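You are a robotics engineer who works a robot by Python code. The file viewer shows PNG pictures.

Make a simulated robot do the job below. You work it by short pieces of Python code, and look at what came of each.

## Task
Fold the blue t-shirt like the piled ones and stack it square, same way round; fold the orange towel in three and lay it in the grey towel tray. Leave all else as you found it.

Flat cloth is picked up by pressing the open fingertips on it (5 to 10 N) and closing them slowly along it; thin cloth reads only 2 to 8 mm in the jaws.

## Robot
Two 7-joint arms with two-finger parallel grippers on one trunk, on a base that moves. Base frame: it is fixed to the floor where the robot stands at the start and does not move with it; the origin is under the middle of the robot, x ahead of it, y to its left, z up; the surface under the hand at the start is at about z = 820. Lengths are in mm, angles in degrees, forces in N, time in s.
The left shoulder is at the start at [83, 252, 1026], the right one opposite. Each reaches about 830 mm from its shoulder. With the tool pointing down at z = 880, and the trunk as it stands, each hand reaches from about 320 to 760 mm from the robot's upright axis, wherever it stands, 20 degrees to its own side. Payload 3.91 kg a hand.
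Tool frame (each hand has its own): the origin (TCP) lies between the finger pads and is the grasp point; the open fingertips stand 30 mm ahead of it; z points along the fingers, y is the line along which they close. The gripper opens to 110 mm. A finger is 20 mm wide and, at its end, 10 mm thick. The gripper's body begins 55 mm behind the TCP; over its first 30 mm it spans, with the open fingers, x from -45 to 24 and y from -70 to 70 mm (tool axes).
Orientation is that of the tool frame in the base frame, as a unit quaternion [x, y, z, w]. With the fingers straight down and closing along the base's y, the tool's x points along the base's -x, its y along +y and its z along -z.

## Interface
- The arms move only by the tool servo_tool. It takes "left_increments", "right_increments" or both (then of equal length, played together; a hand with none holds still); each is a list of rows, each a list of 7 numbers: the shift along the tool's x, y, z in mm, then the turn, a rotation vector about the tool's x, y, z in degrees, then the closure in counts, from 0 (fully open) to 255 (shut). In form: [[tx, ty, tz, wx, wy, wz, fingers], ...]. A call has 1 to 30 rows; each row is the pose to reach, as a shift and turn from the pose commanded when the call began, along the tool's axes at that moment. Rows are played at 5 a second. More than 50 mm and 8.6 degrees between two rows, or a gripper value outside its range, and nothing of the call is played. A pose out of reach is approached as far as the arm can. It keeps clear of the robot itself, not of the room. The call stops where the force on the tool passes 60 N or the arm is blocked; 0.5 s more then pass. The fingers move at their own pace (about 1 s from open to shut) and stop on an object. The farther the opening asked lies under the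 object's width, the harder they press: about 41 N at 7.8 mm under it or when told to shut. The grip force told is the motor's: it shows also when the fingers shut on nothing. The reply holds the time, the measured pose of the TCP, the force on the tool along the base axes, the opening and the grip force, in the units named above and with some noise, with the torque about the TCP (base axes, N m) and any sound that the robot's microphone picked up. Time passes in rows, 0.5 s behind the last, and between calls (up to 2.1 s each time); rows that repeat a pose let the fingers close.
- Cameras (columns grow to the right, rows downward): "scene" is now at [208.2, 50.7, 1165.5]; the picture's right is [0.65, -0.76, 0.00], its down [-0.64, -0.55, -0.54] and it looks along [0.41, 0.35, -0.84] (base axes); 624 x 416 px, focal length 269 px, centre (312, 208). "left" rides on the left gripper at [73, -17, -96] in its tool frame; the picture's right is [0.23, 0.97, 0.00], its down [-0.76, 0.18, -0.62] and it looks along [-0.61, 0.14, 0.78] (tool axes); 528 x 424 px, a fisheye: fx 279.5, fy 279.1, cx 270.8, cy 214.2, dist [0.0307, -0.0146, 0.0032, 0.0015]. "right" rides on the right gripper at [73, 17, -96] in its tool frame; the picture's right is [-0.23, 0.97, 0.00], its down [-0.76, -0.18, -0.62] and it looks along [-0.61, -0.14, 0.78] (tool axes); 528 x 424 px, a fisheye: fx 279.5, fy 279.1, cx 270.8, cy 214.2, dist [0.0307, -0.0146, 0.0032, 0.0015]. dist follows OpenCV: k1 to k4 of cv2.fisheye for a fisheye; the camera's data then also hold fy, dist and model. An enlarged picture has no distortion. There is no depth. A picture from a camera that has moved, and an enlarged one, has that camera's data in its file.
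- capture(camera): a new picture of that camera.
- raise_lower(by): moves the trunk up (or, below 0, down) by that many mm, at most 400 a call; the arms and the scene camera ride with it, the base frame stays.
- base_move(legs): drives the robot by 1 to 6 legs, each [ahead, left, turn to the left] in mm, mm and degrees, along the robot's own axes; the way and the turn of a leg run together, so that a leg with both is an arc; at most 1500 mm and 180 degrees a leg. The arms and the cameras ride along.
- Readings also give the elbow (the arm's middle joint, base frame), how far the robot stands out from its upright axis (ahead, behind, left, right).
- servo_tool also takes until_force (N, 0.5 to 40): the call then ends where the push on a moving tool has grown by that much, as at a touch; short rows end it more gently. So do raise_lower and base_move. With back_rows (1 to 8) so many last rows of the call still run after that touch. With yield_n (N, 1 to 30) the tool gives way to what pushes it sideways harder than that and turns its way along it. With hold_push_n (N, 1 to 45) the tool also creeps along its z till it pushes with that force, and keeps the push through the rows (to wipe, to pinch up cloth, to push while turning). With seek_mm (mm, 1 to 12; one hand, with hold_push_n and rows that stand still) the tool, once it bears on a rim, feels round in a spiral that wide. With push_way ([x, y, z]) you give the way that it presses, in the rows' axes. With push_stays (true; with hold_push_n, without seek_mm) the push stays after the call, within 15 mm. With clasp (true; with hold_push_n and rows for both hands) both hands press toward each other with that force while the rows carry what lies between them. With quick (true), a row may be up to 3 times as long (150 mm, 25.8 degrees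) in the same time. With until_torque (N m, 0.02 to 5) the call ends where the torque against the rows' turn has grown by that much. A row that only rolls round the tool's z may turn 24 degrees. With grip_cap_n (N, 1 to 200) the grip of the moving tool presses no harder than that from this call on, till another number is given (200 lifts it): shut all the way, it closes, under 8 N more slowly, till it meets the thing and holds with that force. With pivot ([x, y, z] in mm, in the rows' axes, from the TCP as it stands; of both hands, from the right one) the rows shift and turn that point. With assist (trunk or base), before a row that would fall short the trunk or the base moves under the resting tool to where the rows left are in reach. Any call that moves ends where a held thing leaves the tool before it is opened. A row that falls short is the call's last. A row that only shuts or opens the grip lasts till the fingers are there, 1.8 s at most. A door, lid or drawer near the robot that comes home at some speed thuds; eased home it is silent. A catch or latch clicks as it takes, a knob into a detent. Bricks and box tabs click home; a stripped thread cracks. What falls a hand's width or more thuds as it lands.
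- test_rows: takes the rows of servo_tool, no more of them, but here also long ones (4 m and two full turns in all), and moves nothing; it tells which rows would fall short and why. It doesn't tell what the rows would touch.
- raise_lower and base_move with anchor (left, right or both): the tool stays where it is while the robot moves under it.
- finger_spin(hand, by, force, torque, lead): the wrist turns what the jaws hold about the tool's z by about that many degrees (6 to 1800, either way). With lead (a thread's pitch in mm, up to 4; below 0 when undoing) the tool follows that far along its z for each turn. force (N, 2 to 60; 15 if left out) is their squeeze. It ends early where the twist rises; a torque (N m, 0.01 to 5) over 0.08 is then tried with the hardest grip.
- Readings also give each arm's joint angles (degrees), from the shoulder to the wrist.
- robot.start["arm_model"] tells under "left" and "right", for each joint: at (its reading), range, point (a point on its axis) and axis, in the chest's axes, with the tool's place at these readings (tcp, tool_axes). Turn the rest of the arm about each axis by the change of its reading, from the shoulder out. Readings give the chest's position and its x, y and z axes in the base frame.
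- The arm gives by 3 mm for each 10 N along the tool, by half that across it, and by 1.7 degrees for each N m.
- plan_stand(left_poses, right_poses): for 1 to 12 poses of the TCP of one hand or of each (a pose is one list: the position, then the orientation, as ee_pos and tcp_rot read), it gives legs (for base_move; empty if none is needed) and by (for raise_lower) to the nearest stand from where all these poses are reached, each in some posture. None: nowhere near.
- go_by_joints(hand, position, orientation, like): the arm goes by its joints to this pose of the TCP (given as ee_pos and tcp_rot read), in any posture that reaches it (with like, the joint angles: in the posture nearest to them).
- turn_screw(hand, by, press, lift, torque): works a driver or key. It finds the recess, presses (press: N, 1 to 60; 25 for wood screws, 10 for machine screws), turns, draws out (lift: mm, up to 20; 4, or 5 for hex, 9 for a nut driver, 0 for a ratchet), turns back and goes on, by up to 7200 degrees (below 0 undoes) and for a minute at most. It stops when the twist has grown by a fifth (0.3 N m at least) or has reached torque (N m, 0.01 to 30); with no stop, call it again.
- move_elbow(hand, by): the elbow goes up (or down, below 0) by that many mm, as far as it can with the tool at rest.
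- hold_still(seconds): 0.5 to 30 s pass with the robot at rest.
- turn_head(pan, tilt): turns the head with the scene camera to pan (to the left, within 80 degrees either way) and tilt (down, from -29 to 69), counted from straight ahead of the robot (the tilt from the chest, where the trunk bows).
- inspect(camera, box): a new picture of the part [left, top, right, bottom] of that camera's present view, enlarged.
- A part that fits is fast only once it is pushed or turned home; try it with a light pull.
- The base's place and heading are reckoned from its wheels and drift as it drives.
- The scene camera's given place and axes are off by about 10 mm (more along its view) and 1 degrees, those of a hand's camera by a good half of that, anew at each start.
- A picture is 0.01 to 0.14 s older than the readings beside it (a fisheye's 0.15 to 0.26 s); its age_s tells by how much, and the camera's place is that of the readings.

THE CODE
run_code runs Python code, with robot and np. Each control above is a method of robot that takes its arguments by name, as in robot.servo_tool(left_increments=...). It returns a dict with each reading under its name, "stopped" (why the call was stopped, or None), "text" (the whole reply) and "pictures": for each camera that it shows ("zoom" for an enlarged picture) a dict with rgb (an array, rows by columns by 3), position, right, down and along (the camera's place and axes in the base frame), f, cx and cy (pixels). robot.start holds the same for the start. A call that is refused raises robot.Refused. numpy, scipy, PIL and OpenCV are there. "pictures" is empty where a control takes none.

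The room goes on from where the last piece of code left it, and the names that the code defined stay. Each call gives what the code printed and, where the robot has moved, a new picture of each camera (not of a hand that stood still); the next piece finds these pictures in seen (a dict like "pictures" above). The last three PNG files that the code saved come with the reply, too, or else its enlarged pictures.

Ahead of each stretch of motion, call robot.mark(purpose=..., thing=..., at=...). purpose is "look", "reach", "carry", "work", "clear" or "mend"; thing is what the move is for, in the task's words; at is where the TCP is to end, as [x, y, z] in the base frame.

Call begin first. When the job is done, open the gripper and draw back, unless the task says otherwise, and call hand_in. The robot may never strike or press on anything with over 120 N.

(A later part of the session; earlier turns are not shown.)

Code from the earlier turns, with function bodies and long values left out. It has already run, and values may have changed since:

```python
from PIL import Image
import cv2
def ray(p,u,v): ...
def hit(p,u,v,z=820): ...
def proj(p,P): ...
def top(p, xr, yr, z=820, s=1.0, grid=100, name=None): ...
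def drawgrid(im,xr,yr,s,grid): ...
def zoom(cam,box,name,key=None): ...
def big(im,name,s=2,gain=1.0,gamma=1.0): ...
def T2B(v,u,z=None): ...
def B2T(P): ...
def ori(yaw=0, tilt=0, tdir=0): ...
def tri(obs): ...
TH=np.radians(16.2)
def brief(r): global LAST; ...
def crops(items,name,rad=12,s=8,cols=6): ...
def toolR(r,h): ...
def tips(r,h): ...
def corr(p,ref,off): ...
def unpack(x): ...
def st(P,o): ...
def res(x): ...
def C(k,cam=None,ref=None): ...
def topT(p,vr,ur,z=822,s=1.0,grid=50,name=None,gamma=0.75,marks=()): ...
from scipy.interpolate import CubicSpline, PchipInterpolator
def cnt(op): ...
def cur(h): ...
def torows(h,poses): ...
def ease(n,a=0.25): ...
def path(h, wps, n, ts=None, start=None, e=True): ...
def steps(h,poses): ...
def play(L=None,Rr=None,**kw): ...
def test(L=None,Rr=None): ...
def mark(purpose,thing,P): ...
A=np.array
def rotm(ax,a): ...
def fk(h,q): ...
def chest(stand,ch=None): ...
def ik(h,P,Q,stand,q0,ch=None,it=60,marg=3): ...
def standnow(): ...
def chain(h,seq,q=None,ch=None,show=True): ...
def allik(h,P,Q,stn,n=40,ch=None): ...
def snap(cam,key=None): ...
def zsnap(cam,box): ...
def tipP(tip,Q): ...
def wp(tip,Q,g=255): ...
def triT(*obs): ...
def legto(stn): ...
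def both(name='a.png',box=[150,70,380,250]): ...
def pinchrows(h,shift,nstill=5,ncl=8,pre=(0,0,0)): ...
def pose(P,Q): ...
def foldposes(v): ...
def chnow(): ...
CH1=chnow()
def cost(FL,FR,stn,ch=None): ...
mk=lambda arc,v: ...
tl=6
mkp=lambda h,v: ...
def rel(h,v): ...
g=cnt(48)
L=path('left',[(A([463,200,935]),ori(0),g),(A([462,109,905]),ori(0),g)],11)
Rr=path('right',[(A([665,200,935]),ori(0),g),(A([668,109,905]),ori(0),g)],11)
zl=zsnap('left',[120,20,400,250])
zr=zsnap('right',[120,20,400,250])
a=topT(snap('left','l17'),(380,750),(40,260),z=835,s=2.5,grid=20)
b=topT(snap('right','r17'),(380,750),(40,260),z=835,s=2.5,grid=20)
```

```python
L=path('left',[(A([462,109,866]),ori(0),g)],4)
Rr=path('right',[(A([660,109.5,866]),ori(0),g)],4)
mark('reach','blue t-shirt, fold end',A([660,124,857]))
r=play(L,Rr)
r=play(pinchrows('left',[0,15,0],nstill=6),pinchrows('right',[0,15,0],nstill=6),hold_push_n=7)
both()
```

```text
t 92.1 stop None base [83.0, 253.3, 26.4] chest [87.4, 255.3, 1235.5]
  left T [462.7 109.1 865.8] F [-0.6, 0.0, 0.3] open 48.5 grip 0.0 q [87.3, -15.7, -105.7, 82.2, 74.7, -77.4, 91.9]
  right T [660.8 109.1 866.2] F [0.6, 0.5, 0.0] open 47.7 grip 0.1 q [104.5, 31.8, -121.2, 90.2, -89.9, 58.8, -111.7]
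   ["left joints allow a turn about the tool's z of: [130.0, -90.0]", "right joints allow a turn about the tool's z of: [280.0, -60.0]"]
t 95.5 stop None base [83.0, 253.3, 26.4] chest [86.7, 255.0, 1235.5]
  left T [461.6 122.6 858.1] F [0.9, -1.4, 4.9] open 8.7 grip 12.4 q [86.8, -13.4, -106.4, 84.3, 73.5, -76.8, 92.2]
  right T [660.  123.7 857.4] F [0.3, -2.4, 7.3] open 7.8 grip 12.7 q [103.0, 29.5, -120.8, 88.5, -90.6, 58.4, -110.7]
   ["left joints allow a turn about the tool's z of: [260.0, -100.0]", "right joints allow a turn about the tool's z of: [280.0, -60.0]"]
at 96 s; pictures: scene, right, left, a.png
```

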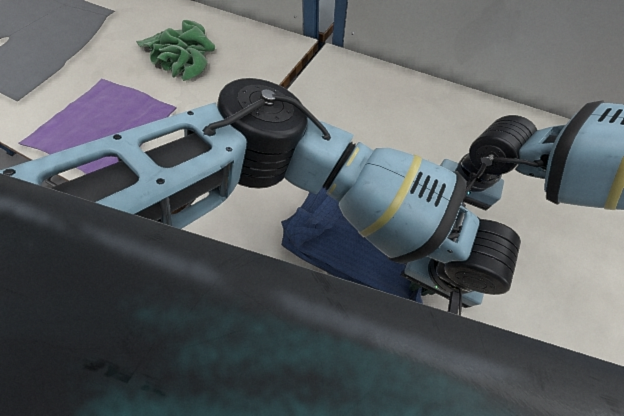

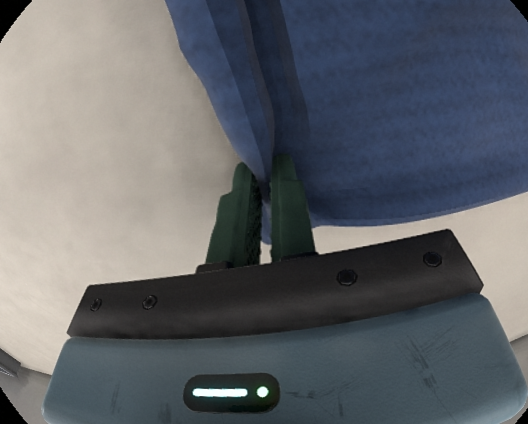

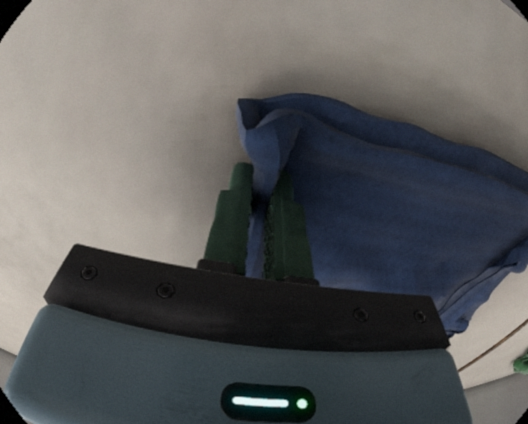

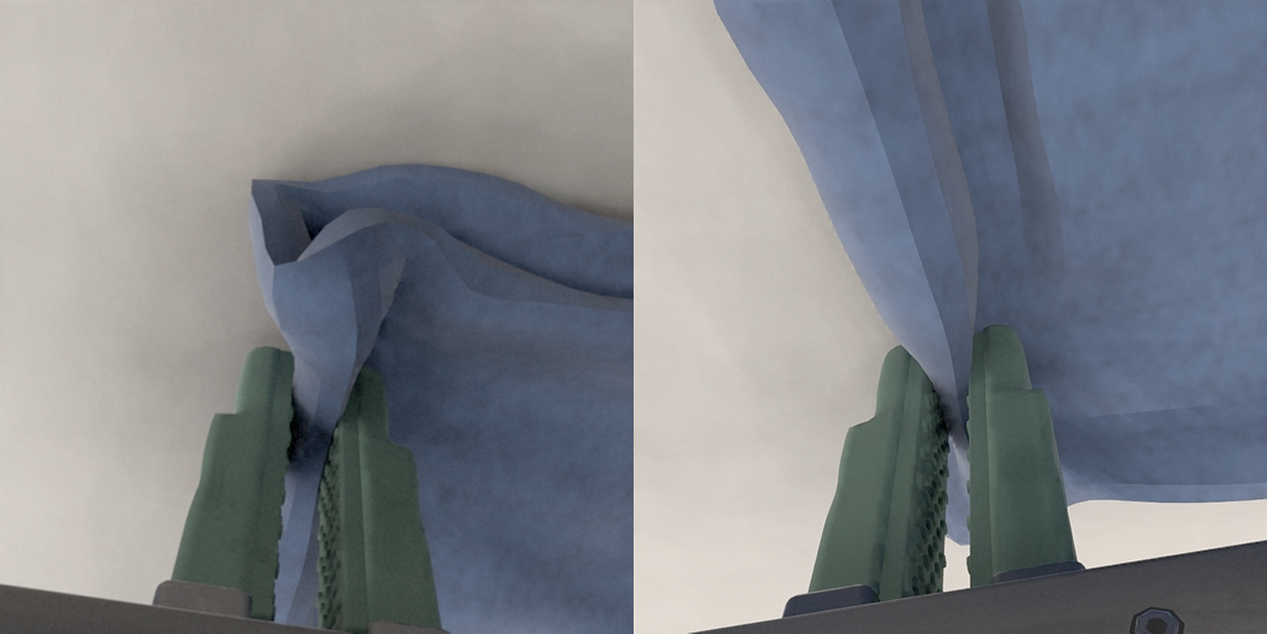

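```python
HW=99.5
def pair(c,z,yaw,tilt=0,g=255,hw=None):
    # centre c (v,u) of the fingertips, tip height z; yaw 0: left hand near, right hand far. tilt>0: fingers point along +closing axis
    hw=hw or HW;d=A([np.cos(np.radians(yaw)),np.sin(np.radians(yaw))]);Q=ori(yaw,tilt,yaw+90)
    return wp([*(A(c)-hw*d),z],Q,g),wp([*(A(c)+hw*d),z],Q,g)
s=standnow();fw=A([np.cos(np.radians(s[2])),np.sin(np.radians(s[2]))]);b=A(s[:2]);yr=s[2]-90
seq=[pair((561,150),900,0),pair((561,215),1030,0),pair((561,265),1150,0),pair((555,285),1215,-15),pair(b+fw*390,1225,-45),pair(b+fw*380,1225,yr),
     pair(b+fw*280,1200,yr),pair(b+fw*350,1130,yr),pair(b+fw*450,1030,yr),pair(b+fw*540,940,yr,-5),pair(b+fw*590,895,yr,-12),pair(b+fw*570,895,yr,-20)]
test([a for a,_ in seq],[c for _,c in seq])
chain('left',[(a[0],a[1],s) for a,_ in seq],ch=CH1);chain('right',[(c[0],c[1],s) for _,c in seq],ch=CH1);
```

```text
left hand would fall short: row 12 (row 12: the arm is stretched; short by 12.0 mm and 7.0 degrees; the last pose is in reach with the trunk moved by -150.0 mm; with assist the robot looks for a place from which the rows are in reach)
right hand would fall short: row 12 (row 12: the arm is stretched; short by 15.0 mm and 8.0 degrees; the last pose is in reach with the trunk moved by -150.0 mm; with assist the robot looks for a place from which the rows are in reach)
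left [462. 150. 930.] [150. 220.  10.] err 0.1 [  94.   -8. -100.   96.   79.  -82.   96.] elbow [ 464.  455. 1166.]
left [ 462.  215. 1060.] [150. 220.  10.] err 0.0 [105.   4. -88. 110.  92. -92.  97.] elbow [ 467.  523. 1239.]
left [ 462.  265. 1180.] [150. 220.  10.] err 0.0 [ 115.   11.  -75.  111.  106. -101.   93.] elbow [ 450.  566. 1301.]
left [ 459.  311. 1245.] [150. 220.  10.] err 0.3 [ 119.   17.  -68.  110.  113. -109.   75.] elbow [ 433.  598. 1324.]
left [ 464.  360. 1255.] [150. 220.  10.] err 0.0 [ 118.   24.  -65.  112.  115. -112.   41.] elbow [ 415.  637. 1318.]
left [ 507.  385. 1255.] [150. 220.  10.] err 0.0 [ 119.   27.  -69.  105.  111. -112.   -5.] elbow [ 407.  649. 1320.]
left [ 408.  368. 1230.] [150. 220.  10.] err 0.0 [ 119.   29.  -67.  125.  119. -106.   13.] elbow [ 399.  660. 1322.]
left [ 477.  380. 1160.] [150. 220.  10.] err 0.3 [ 109.   31.  -73.  120.  104. -104.    2.] elbow [ 406.  669. 1267.]
left [ 576.  398. 1060.] [150. 220.  10.] err 0.0 [ 99.  29. -81. 103.  87. -98. -16.] elbow [ 415.  658. 1210.]
left [667. 414. 970.] [150. 220.  10.] err 0.1 [ 93.  18. -85.  72.  84. -91. -37.] elbow [ 438.  605. 1173.]
left [720. 424. 924.] [150. 220.  10.] err 0.3 [ 92.   0. -86.  29.  86. -92. -61.] elbow [ 462.  502. 1162.]
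left [704. 421. 923.] [150. 220.  10.] err 2.2 [ 92.  -8. -85.  11.  88. -98. -71.] elbow [ 463.  452. 1164.]
right [660. 150. 930.] [150. 220.  10.] err 0.1 [ 110.   29. -118.   94.  -86.   65. -108.] elbow [ 547. -107. 1248.]
right [ 660.  215. 1060.] [150. 220.  10.] err 0.0 [ 120.   22. -110.   89.  -74.   77. -107.] elbow [ 546.  -65. 1311.]
right [ 660.  265. 1180.] [150. 220.  10.] err 0.0 [ 129.   13. -103.   76.  -65.   89. -110.] elbow [ 531.  -15. 1362.]
right [ 651.  259. 1245.] [150. 220.  10.] err 0.1 [ 135.   13. -102.   73.  -60.   95.  -96.] elbow [ 515.  -15. 1395.]
right [ 605.  219. 1255.] [150. 220.  10.] err 0.2 [ 142.   21. -105.   89.  -55.   91.  -61.] elbow [ 494.  -69. 1422.]
right [ 542.  189. 1255.] [150. 220.  10.] err 0.0 [ 152.   27. -110.  105.  -49.   85.  -21.] elbow [ 460. -108. 1452.]
right [ 444.  172. 1230.] [150. 220.  10.] err 0.0 [ 157.   31. -107.  125.  -45.   77.   -8.] elbow [ 434. -133. 1466.]
right [ 512.  184. 1160.] [150. 220.  10.] err 0.3 [ 147.   28. -115.  120.  -57.   71.  -12.] elbow [ 476. -112. 1432.]
right [ 611.  202. 1060.] [150. 220.  10.] err 0.0 [ 132.   22. -123.  103.  -67.   65.  -22.] elbow [ 525.  -71. 1367.]
right [702. 218. 970.] [150. 220.  10.] err 0.1 [ 115.   13. -123.   71.  -64.   68.  -41.] elbow [ 555.  -13. 1278.]
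right [755. 228. 924.] [150. 220.  10.] err 0.4 [ 100.   -3. -121.   27.  -58.   83.  -64.] elbow [ 541.   76. 1191.]
right [739. 225. 923.] [150. 220.  10.] err 3.5 [  94.  -11. -121.    7.  -57.   95.  -73.] elbow [ 527.  104. 1169.]
at 96 s; pictures: scene
```

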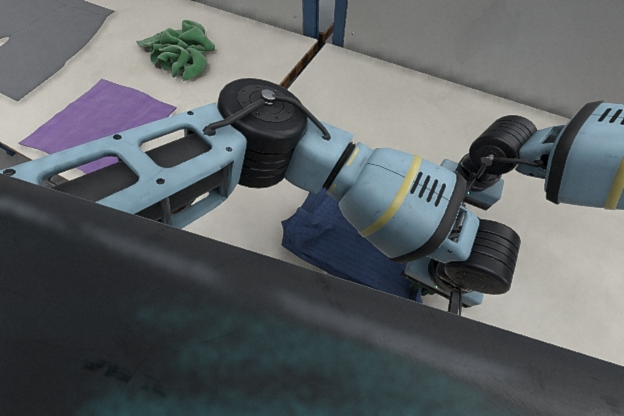

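```python
def pairpath(keys,n,ts=None,e=True,gs=None):
    # keys: rows of (v,u,ztip,yaw,tilt); first is the present one
    K=A(keys,float)
    if ts is None:
        d=np.maximum(np.linalg.norm(np.diff(K[:,:3],axis=0),axis=1)/35,np.abs(np.diff(K[:,3]))/6.5)+1e-3;ts=np.r_[0,np.cumsum(d)]/d.sum()
    s_=np.clip(ease(n,0.15) if e else np.arange(1,n+1)/n,0,1)
    KK=PchipInterpolator(ts,K)(s_);gg=np.full(n,255.) if gs is None else np.interp(s_,ts,gs)
    ps=[pair(k[:2],k[2],k[3],k[4],float(g_)) for k,g_ in zip(KK,gg)]
    return [a for a,_ in ps],[c for _,c in ps]
def pairnow():
    (a,qa),(c,qc)=cur('left'),cur('right');a=a+30*B2T(qa.apply([0,0,1]));c=c+30*B2T(qc.apply([0,0,1]));m=(a+c)/2
    yaw=np.degrees(np.arctan2(c[1]-a[1],c[0]-a[0]));zz=B2T(qa.apply([0,0,1]))
    return [m[0],m[1],m[2],yaw,np.degrees(np.arcsin(zz[0]*np.cos(np.radians(yaw+90))+zz[1]*np.sin(np.radians(yaw+90))))]
e=b+fw*330
L,Rr=pairpath([pairnow(),(561,150,900,0,0),(561,215,1030,0,0),(560,265,1150,0,0),(548,285,1222,-18,0),(510,284,1235,-50,0),(*e,1235,yr,0)],30)
print(pairnow(),steps('left',L),steps('right',Rr));test(L,Rr)
mark('carry','blue t-shirt',Rr[-1][0])
r=play(L,Rr)
```

```text
[np.float64(560.9419322744517), np.float64(123.13822479848702), np.float64(827.7502699614608), np.float64(0.33384475289138843), np.float64(-0.033590947627565225)] [32.  7.] [30.8  7. ]
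every row is in reach
t 102.1 stop None base [82.9, 253.3, 26.4] chest [86.7, 254.9, 1236.3]
  left T [ 457.7  377.  1262.3] F [0.3, -1.2, -1.0] open 8.2 grip 9.6 q [131.4, 30.6, -79.9, 112.3, 121.3, -102.3, -2.6]
  right T [ 493.6  181.6 1262.2] F [-0.3, 1.1, -0.8] open 7.4 grip 10.9 q [152.9, 29.2, -105.1, 111.6, -47.2, 85.7, -15.3]
   ["left joints allow a turn about the tool's z of: [170.0, -200.0]", "right joints allow a turn about the tool's z of: [200.0, -170.0]"]
at 102 s; pictures: scene, right, left
```

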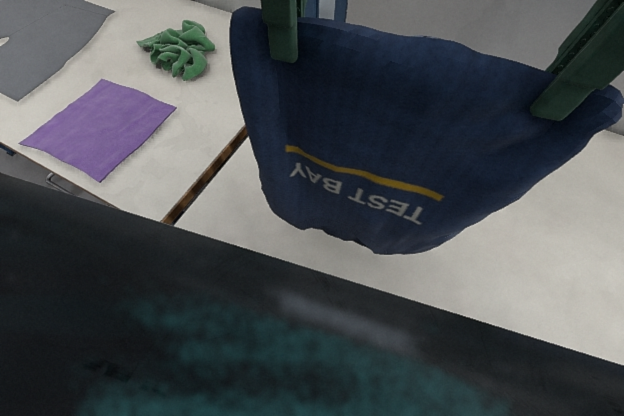

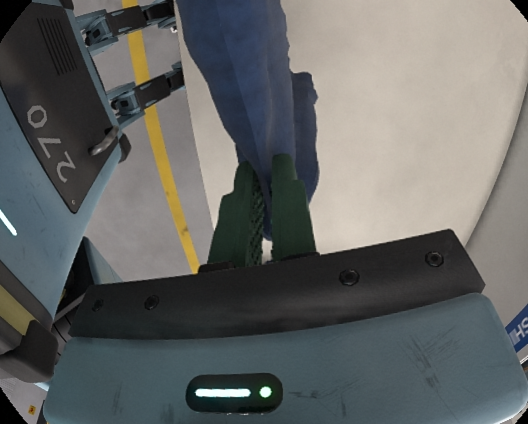

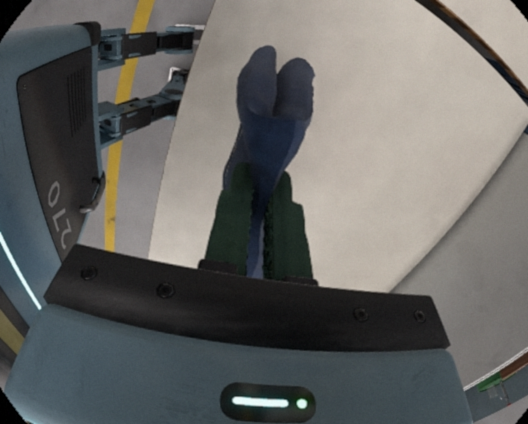

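```python
zs=zsnap('scene',[240,130,480,290]);big(zs['rgb'],'a.png',2,1,.55);print(B2T(zs['position']))
def vplane(p,c,yawdeg,wr,zr_,off=0,s=2,name=None):
    d=A([np.cos(np.radians(yawdeg)),np.sin(np.radians(yawdeg))]);n=A([-d[1],d[0]])
    Z,W=np.meshgrid(np.arange(zr_[1],zr_[0],-1/s),np.arange(wr[0],wr[1],1/s),indexing='ij')
    V=c[0]+W*d[0]+off*n[0];U=c[1]+W*d[1]+off*n[1]
    Pw=np.stack([V*np.cos(TH)-U*np.sin(TH),V*np.sin(TH)+U*np.cos(TH),Z],-1)
    uv=(proj(p,Pw)-.5).astype(np.float32);im=cv2.remap(np.ascontiguousarray(p['rgb']),uv[...,0],uv[...,1],cv2.INTER_CUBIC)
    im=np.clip(255*(im/255.)**.55,0,255).astype(np.uint8);im=drawgrid(im,zr_,(-wr[1],-wr[0]),s,50)
    if name: Image.fromarray(im).save(name)
pn=pairnow();print(pn)
vplane(snap('scene'),pn[:2],pn[3],(-220,220),(780,1290),off=-15,name='b.png')
zl=zsnap('left',[200,20,350,200]);big(zl['rgb'],'c.png',1.6,1,.55)
```

```text
[ 272.5  262.5 1366.6]
[np.float64(475.59892093235504), np.float64(279.4376006769054), np.float64(1232.2505102885932), np.float64(-79.62948956602408), np.float64(0.014502715412339523)]
at 103 s; pictures: a.png, b.png, c.png
```

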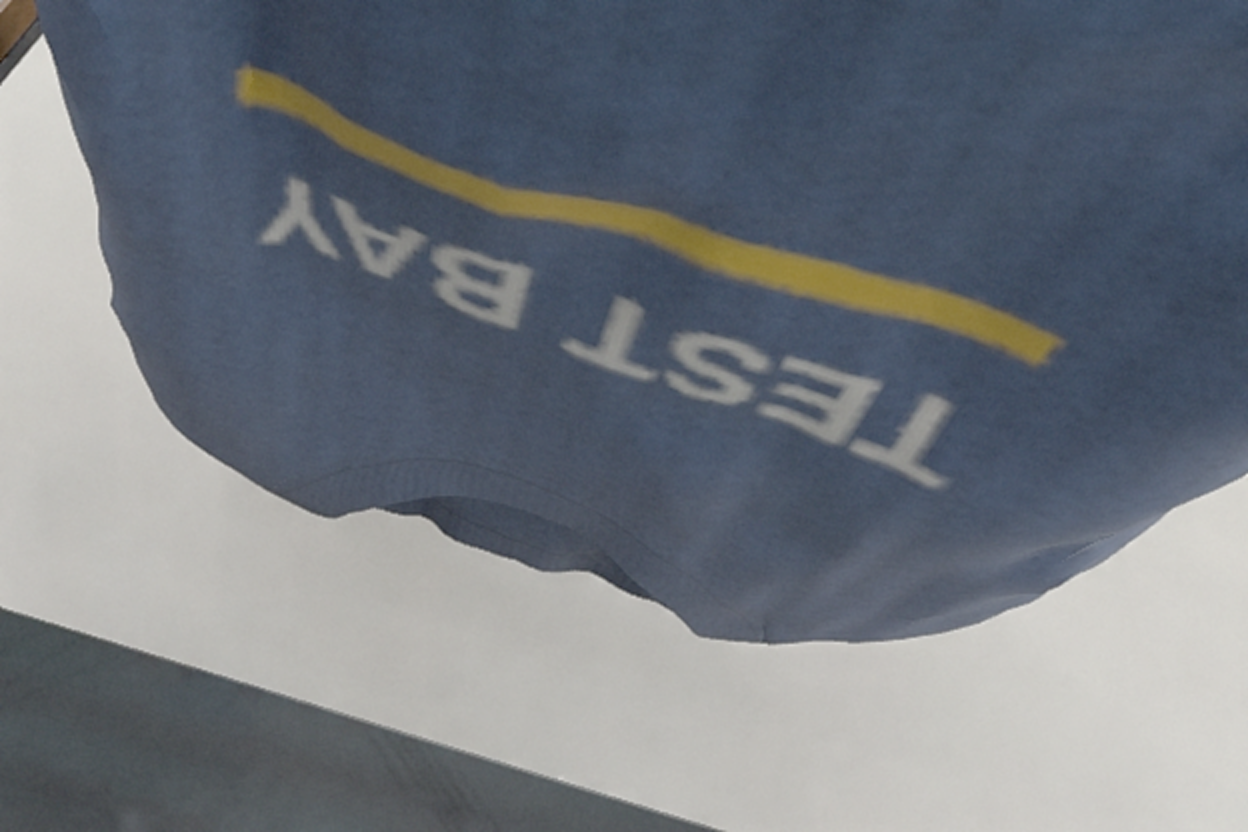

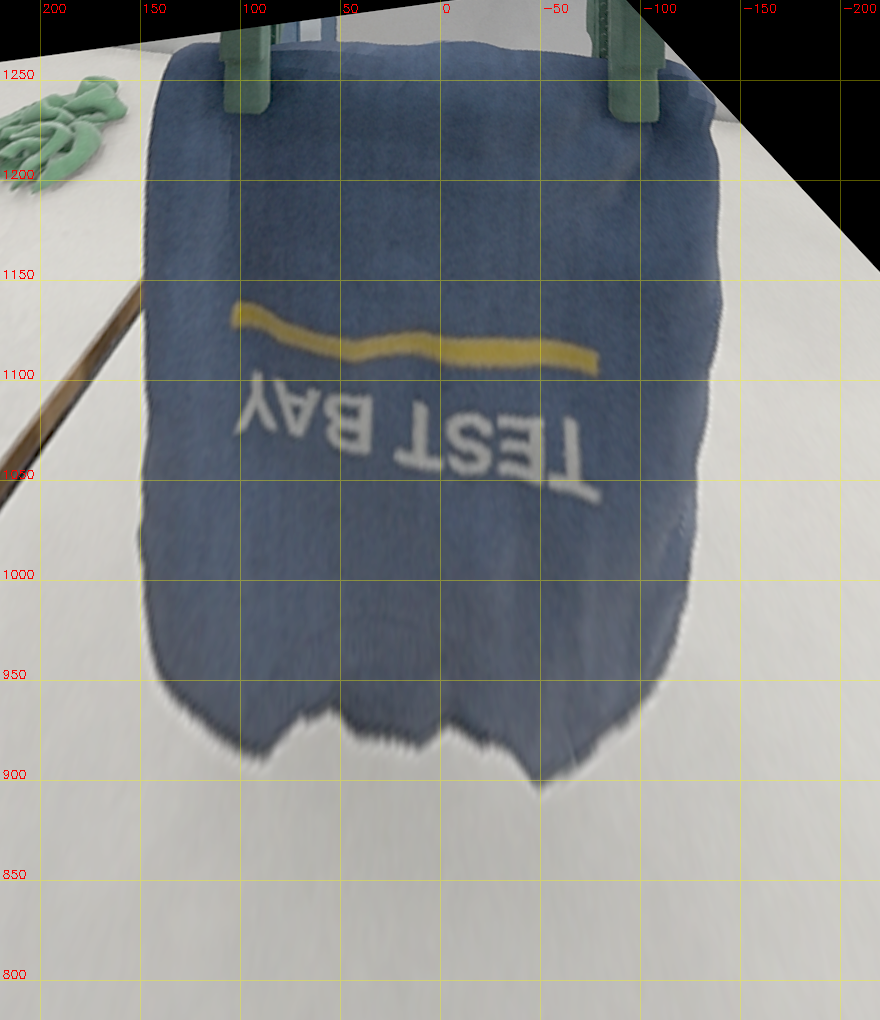

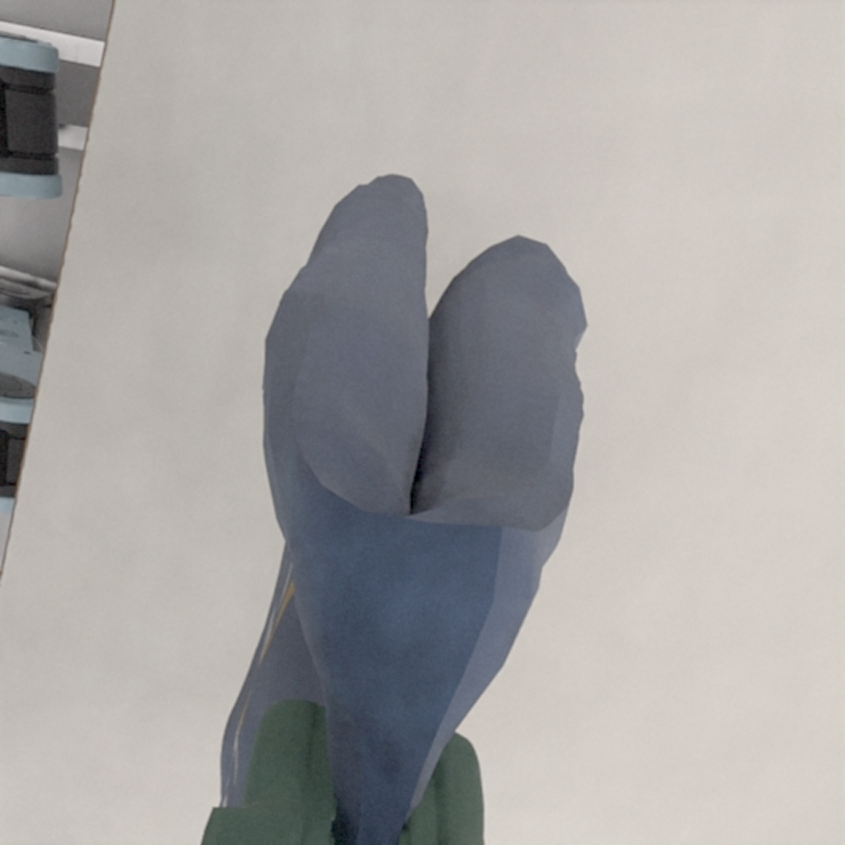

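```python
def legto(stn):
    s=standnow();d=A([stn[0]-s[0],stn[1]-s[1]]);th=np.radians(stn[2]-s[2]);a=np.radians(s[2])+th/2
    k=1 if abs(th)<1e-6 else (th/2)/np.sin(th/2)
    return [float(k*(d[0]*np.cos(a)+d[1]*np.sin(a))),float(k*(-d[0]*np.sin(a)+d[1]*np.cos(a))),float(stn[2]-s[2])]
sP=(108,-437,-8)
print(legto(sP))
mark('carry','blue t-shirt',A([421,-582,1262]))
r=robot.base_move(legs=[legto(sP)]);brief(r);print(standnow(),pairnow())
a=topT(snap('left','l18'),(330,830),(-760,-260),z=864,s=1.3);c=topT(snap('right','r18'),(330,830),(-760,-260),z=864,s=1.3)
Image.fromarray(np.hstack([a,c])).save('a.png')
```

```text
[-55.11533666631625, -658.9481998798296, -18.2]
t 109.6 stop None base [219.6, -388.8, 8.3] chest [232.0, -387.2, 1235.9]
  left T [ 451.5 -380.3 1262.1] F [-0.2, -0.5, -0.9] open 8.0 grip 10.2 q [131.5, 30.6, -79.9, 112.3, 121.3, -102.3, -2.5]
  right T [ 425.7 -577.3 1262.3] F [0.3, 1.0, -1.1] open 7.4 grip 11.1 q [152.9, 29.2, -105.1, 111.6, -47.2, 85.7, -15.4]
(np.float64(102.40875134660433), np.float64(-434.6286318774102), np.float64(-7.899999999999999)) [np.float64(438.59104354882516), np.float64(-478.6038582486301), np.float64(1232.2006600703876), np.float64(-97.48446963309735), np.float64(-0.05017176660354812)]
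at 110 s; pictures: scene, right, left, a.png
```

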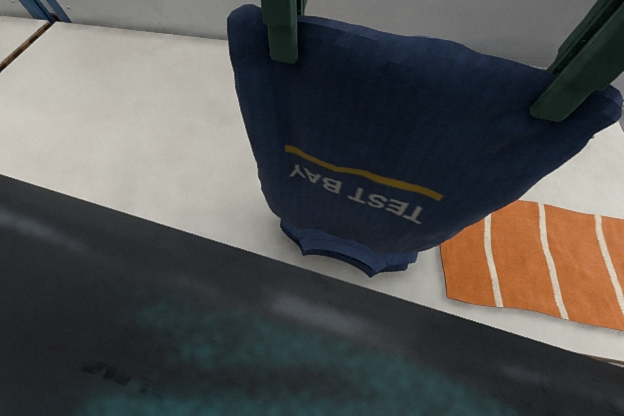

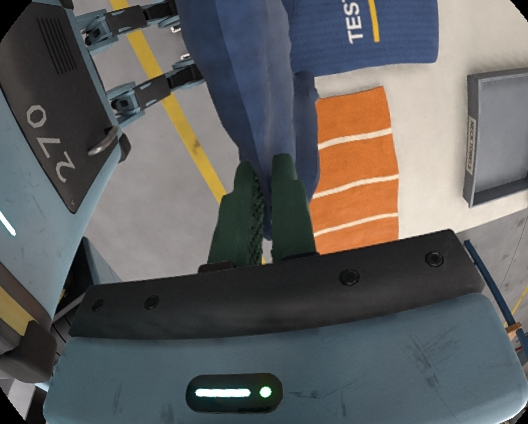

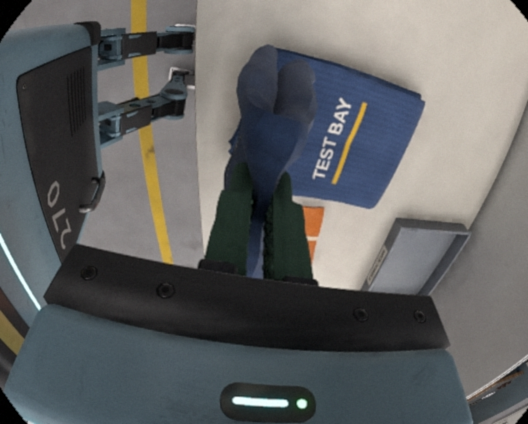

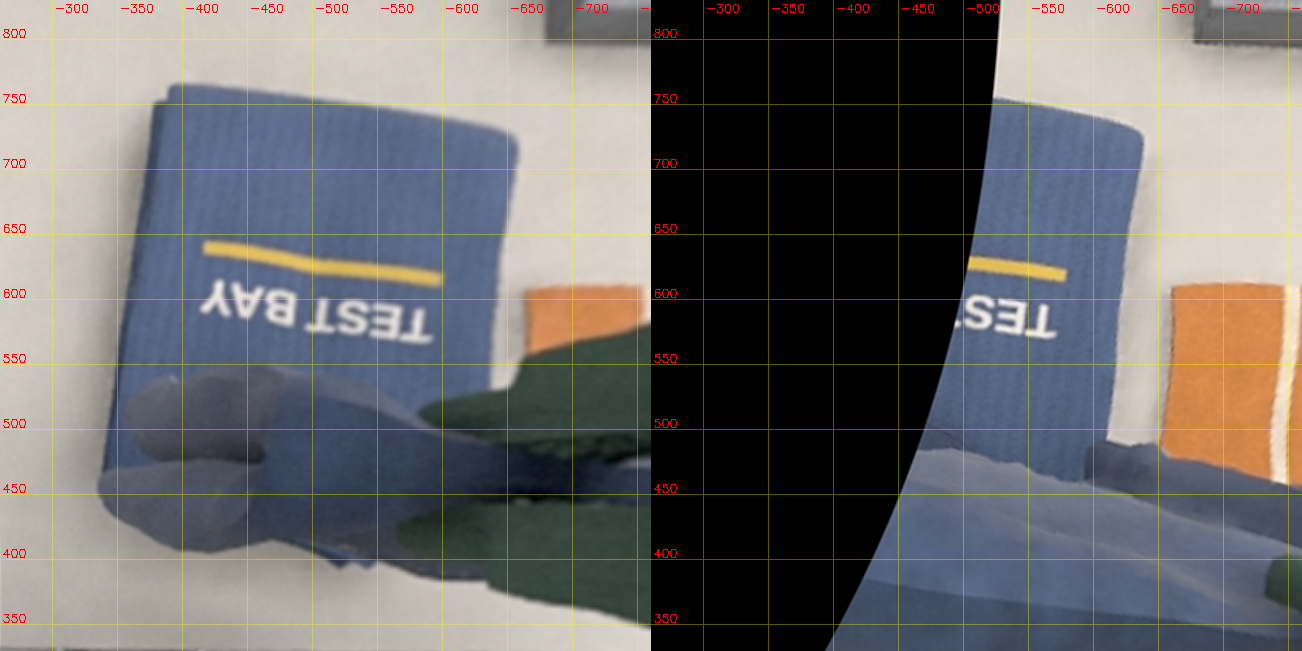

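```python
zl=zsnap('left',[270,30,470,260]);big(zl['rgb'],'a.png',2,1,.7)
zr=zsnap('right',[290,0,500,180]);big(zr['rgb'],'b.png',2,1,.7)
zs=zsnap('scene',[270,185,560,325]);big(zs['rgb'],'c.png',2,1,.6)
```

```text
at 110 s; pictures: a.png, b.png, c.png
```

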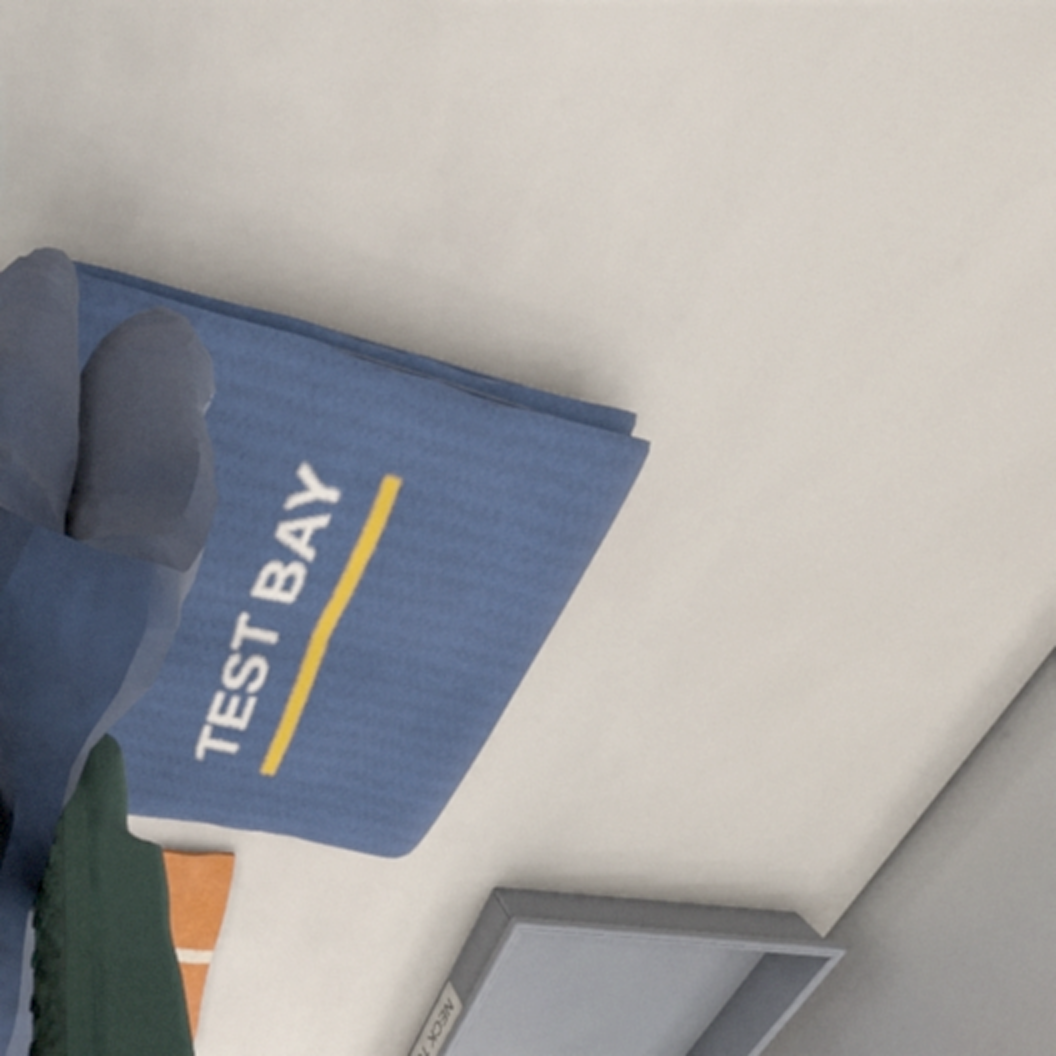

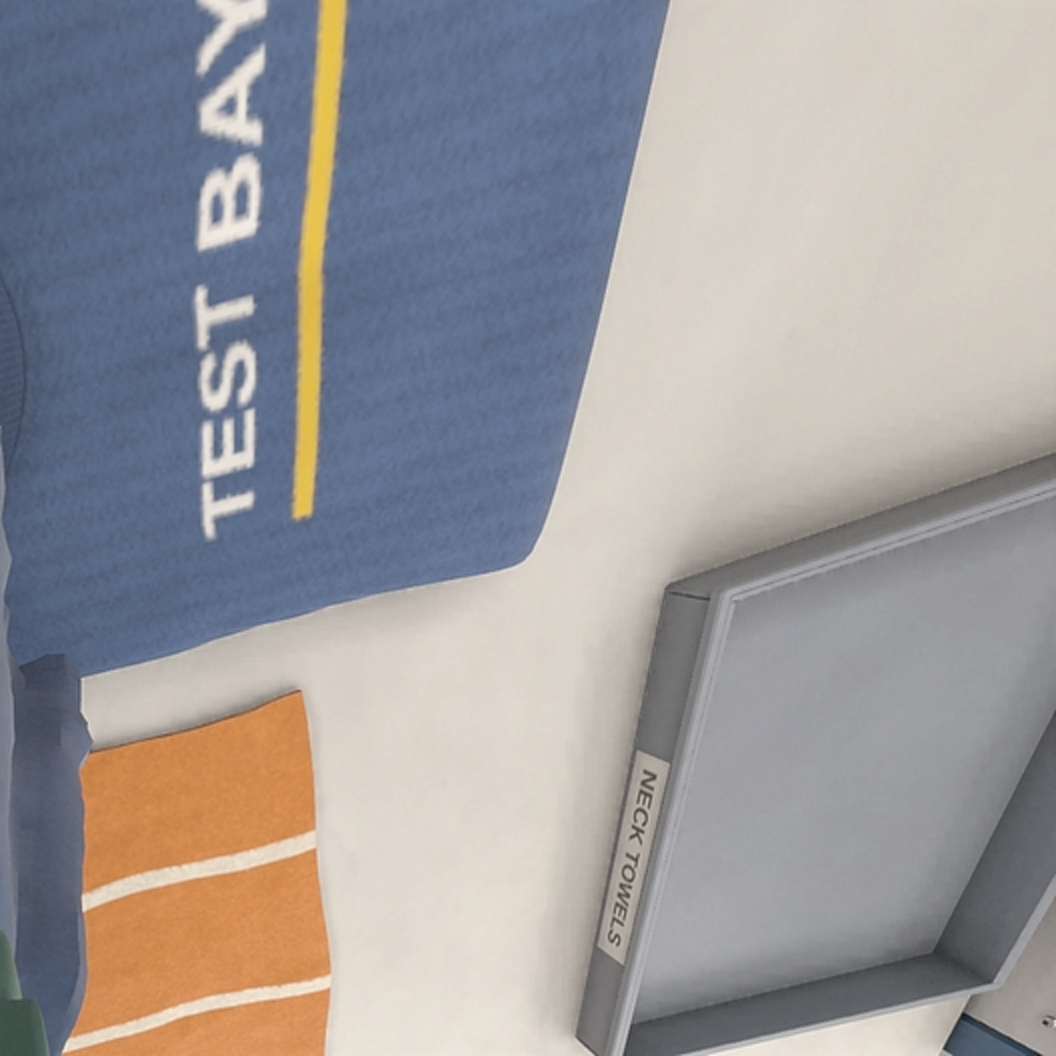

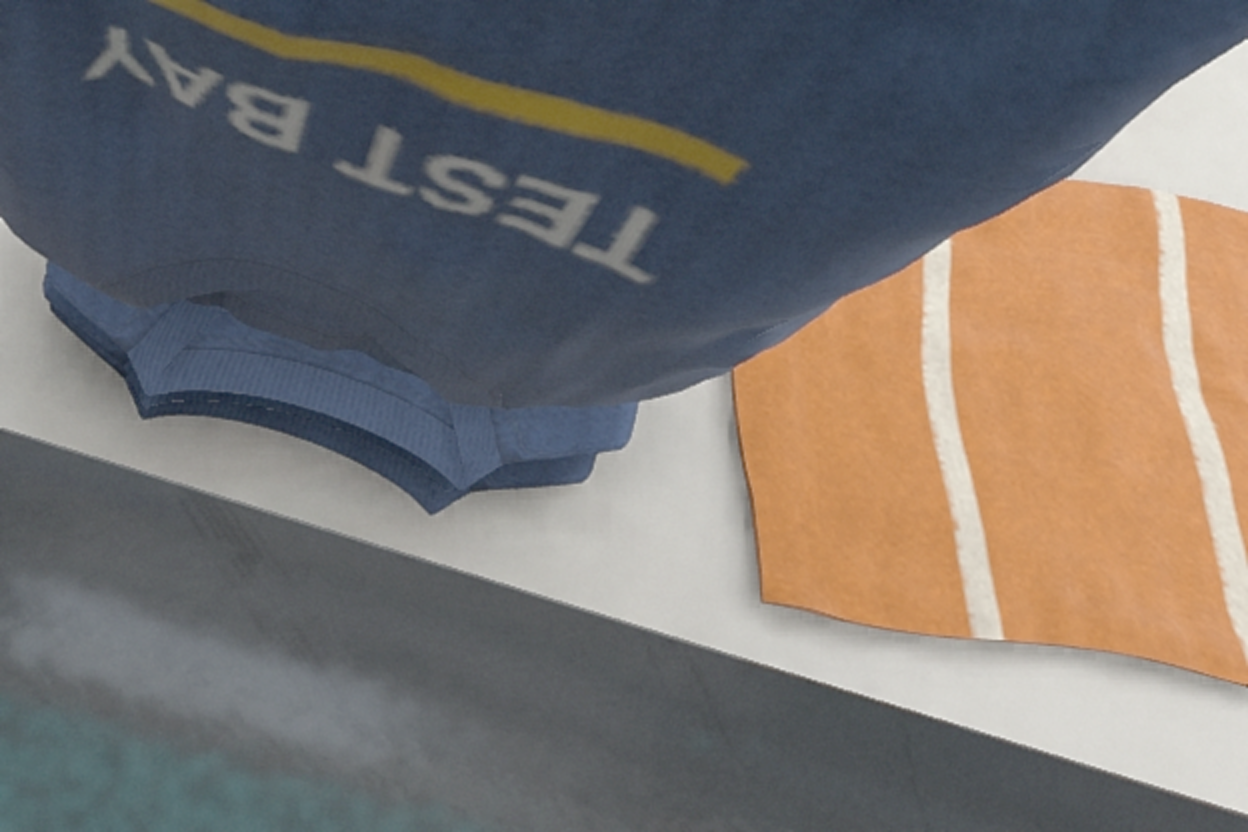

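```python
H=lambda p,a,z:B2T(hit(p,a[0]/2,a[1]/2,z)).round(1)
print('towel FL',H(zl,(235,854),824),H(zr,(301,690),824))
print('tray NL',H(zl,(497,888),821),H(zr,(669,584),821))
print('stripe1 far',H(zl,(211,957),824),H(zr,(315,838),824))
print('stripe2 far',H(zr,(330,983),824),H(zs,(1165,191),824))
print('yellow R',triT((zl,268/2,775/2),(zr,302/2,519/2)))
for z in(865,875):
    print(z,'yellow L',H(zl,(394,476),z),'R',H(zl,(268,775),z),H(zr,(302,519),z))
    print(' FL',H(zl,(650,442),z-6),'FR',H(zl,(408,857),z-6),H(zr,(528,563),z-6))
    print(' left edge',H(zl,(100,285),z-6),H(zl,(400,372),z-6),'right edge',H(zr,(85,678),z-6),H(zr,(330,606),z-6))
    print(' collar',H(zs,(146,400),z-8),H(zs,(463,490),z-8),'shoulders',H(zs,(44,293),z-6),H(zs,(627,447),z-6))
print('mid FL',H(zl,(636,413),850),'bot collar',H(zs,(143,419),830),H(zs,(431,515),830),'towel NL',H(zs,(762,602),824))
print('first view', B2T(hit(C('z1'),176,179,872)),B2T(hit(C('z1'),355,100,872)))
```

```text
towel FL [ 620.8 -693.7  824. ] [ 622.8 -673.9  824. ]
tray NL [ 828.8 -712.4  821. ] [ 827.9 -692.1  821. ]
stripe1 far [ 622.8 -798.3  824. ] [ 623.3 -773.   824. ]
stripe2 far [ 624.8 -895.6  824. ] [ 628.5 -916.   824. ]
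yellow R (array([ 602.5, -573.2,  908.8]), [0.8, 0.8])
865 yellow L [ 639.9 -415.8  865. ] R [ 616.1 -599.5  865. ] [ 617.8 -579.6  865. ]
 FL [ 767.9 -390.4  859. ] FR [ 730.  -661.2  859. ] [ 730.3 -642.2  859. ]
 left edge [ 479.6 -346.2  859. ] [ 630.  -369.8  859. ] right edge [ 496. -613.  859.] [ 630.5 -625.6  859. ]
 collar [ 411.7 -393.7  857. ] [ 393.3 -539.6  857. ] shoulders [ 455.9 -336.5  859. ] [ 424.2 -611.5  859. ]
875 yellow L [ 636.1 -413.5  875. ] R [ 612.8 -593.5  875. ] [ 614.5 -578.2  875. ]
 FL [ 761.6 -388.6  869. ] FR [ 724.5 -654.   869. ] [ 724.8 -639.5  869. ]
 left edge [ 479.1 -345.3  869. ] [ 626.5 -368.4  869. ] right edge [ 495.2 -610.9  869. ] [ 627.  -623.3  869. ]
 collar [ 408.4 -394.5  867. ] [ 390.3 -537.5  867. ] shoulders [ 451.7 -338.4  869. ] [ 420.5 -607.9  869. ]
mid FL [ 759.7 -379.4  850. ] bot collar [ 411.2 -391.9  830. ] [ 387.4 -531.2  830. ] towel NL [ 373.7 -682.7  824. ]
first view [ 639.  -416.3  872. ] [ 615.8 -597.7  872. ]
at 110 s; pictures: none, as the robot has not moved
```

```python
PY=-8.7;P0=A([748,-527.]);PD=A([np.cos(np.radians(PY)),np.sin(np.radians(PY))])
key=lambda a,z,t=0,w=0:(*(P0+a*PD+w*A([-PD[1],PD[0]])),z,PY-90,t)
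L,Rr=pairpath([pairnow(),key(-352,1218),key(-360,1192),key(-318,1178),key(-262,1153),key(-198,1098),key(-132,1028)],24,ts=[0,.16,.30,.44,.6,.8,1])
print(steps('left',L),steps('right',Rr));test(L,Rr)
mark('carry','blue t-shirt onto the pile',Rr[-1][0])
r=play(L,Rr)
zs=zsnap('scene',[240,130,480,300]);big(zs['rgb'],'a.png',2,1,.55)
```

```text
[22.6  0.5] [22.6  0.4]
right hand would fall short: row 3, 4, 5 (row 3: the arm would meet the robot's body; short by 14.0 mm and 0.0 degrees; another posture of the arm reaches the last pose; with assist the robot looks for a place from which the rows are in reach)
t 111.4 stop None base [219.6, -388.8, 8.3] chest [231.9, -387.0, 1235.9]
  left T [ 428.6 -376.7 1256.6] F [0.1, -0.5, -0.7] open 8.0 grip 9.7 q [131.5, 31.6, -78.6, 117.1, 122.7, -100.6, 0.5]
  right T [ 412.8 -574.8 1260. ] F [0.4, 1.1, -1.1] open 7.4 grip 11.4 q [153.7, 29.5, -104.6, 114.0, -46.6, 85.2, -13.1]
   ["right hand out of reach, approached as far as the arm can: row 3 (row 3: the arm would meet the robot's body; short by 14.0 mm and 0.0 degrees)", "left joints allow a turn about the tool's z of: [180.0, -180.0]", "right joints allow a turn about the tool's z of: [190.0, -60.0]"]
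at 112 s; pictures: scene, right, left, a.png
```

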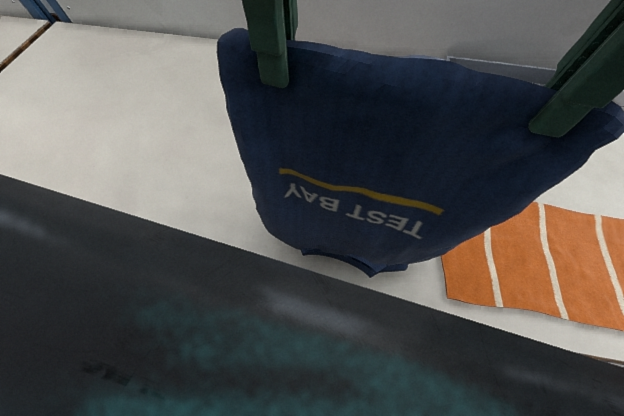

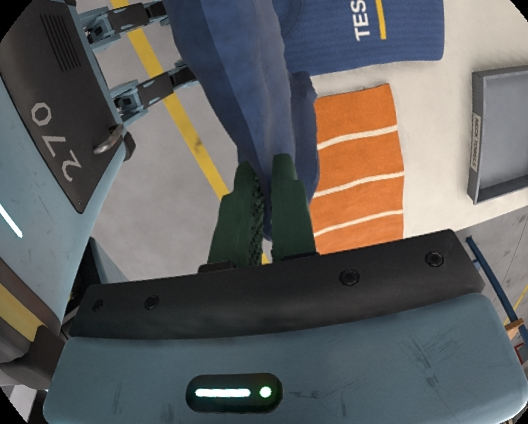

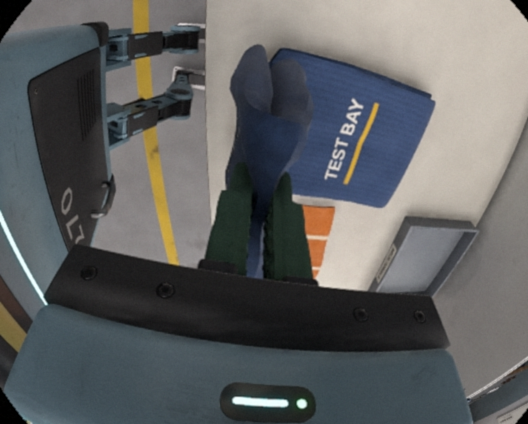

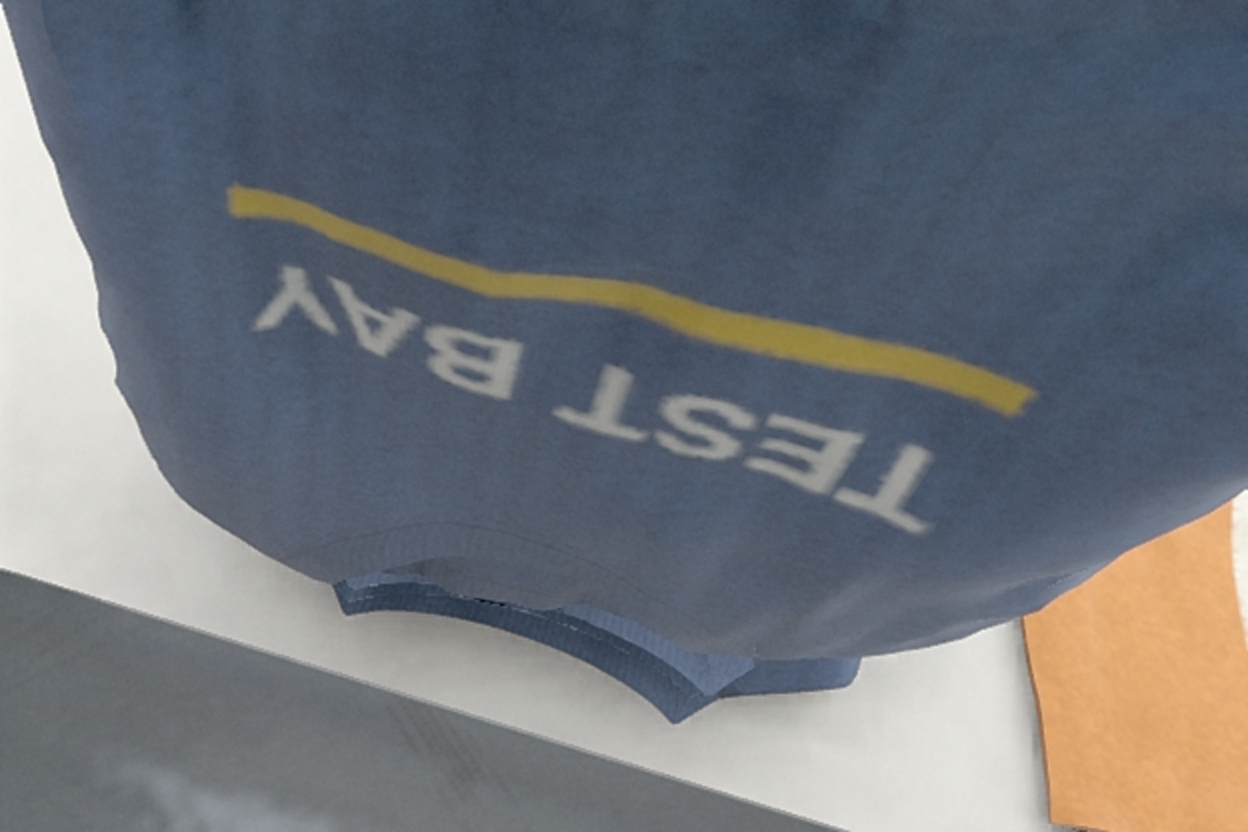

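```python
def ok(L=None,Rr=None):
    a={}
    if L is not None: a['left_increments']=torows('left',L)
    if Rr is not None: a['right_increments']=torows('right',Rr)
    t=robot.test_rows(**a)['text'];print(t);return t.startswith('every row')
L,Rr=pairpath([pairnow(),key(-336,1208),key(-358,1193),key(-318,1178),key(-262,1153),key(-198,1098),key(-132,1028)],24,ts=[0,.14,.30,.44,.6,.8,1])
print(pairnow(),steps('left',L),steps('right',Rr))
if ok(L,Rr):
    mark('carry','blue t-shirt onto the pile',Rr[-1][0])
    r=play(L,Rr)
    zs=zsnap('scene',[240,130,480,300]);big(zs['rgb'],'a.png',2,1,.55)
```

```text
[np.float64(420.77631053119086), np.float64(-475.91067331684883), np.float64(1228.3005401252408), np.float64(-94.6079845874606), np.float64(0.2995962633563634)] [22.6  3.1] [22.6  2.8]
every row is in reach
t 118.7 stop None base [219.6, -388.8, 8.3] chest [232.1, -387.0, 1235.6]
  left T [ 631.3 -408.8 1057.2] F [-0.4, -0.3, -0.3] open 8.0 grip 9.9 q [109.0, 22.9, -94.0, 84.9, 94.7, -88.4, -29.2]
  right T [ 603.  -605.1 1057.7] F [0.1, 0.9, -0.7] open 7.4 grip 10.6 q [123.8, 20.0, -115.9, 85.8, -69.6, 73.3, -30.4]
   ["left joints allow a turn about the tool's z of: [140.0, -200.0]", "right joints allow a turn about the tool's z of: [220.0, -140.0]"]
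at 119 s; pictures: scene, right, left, a.png
```

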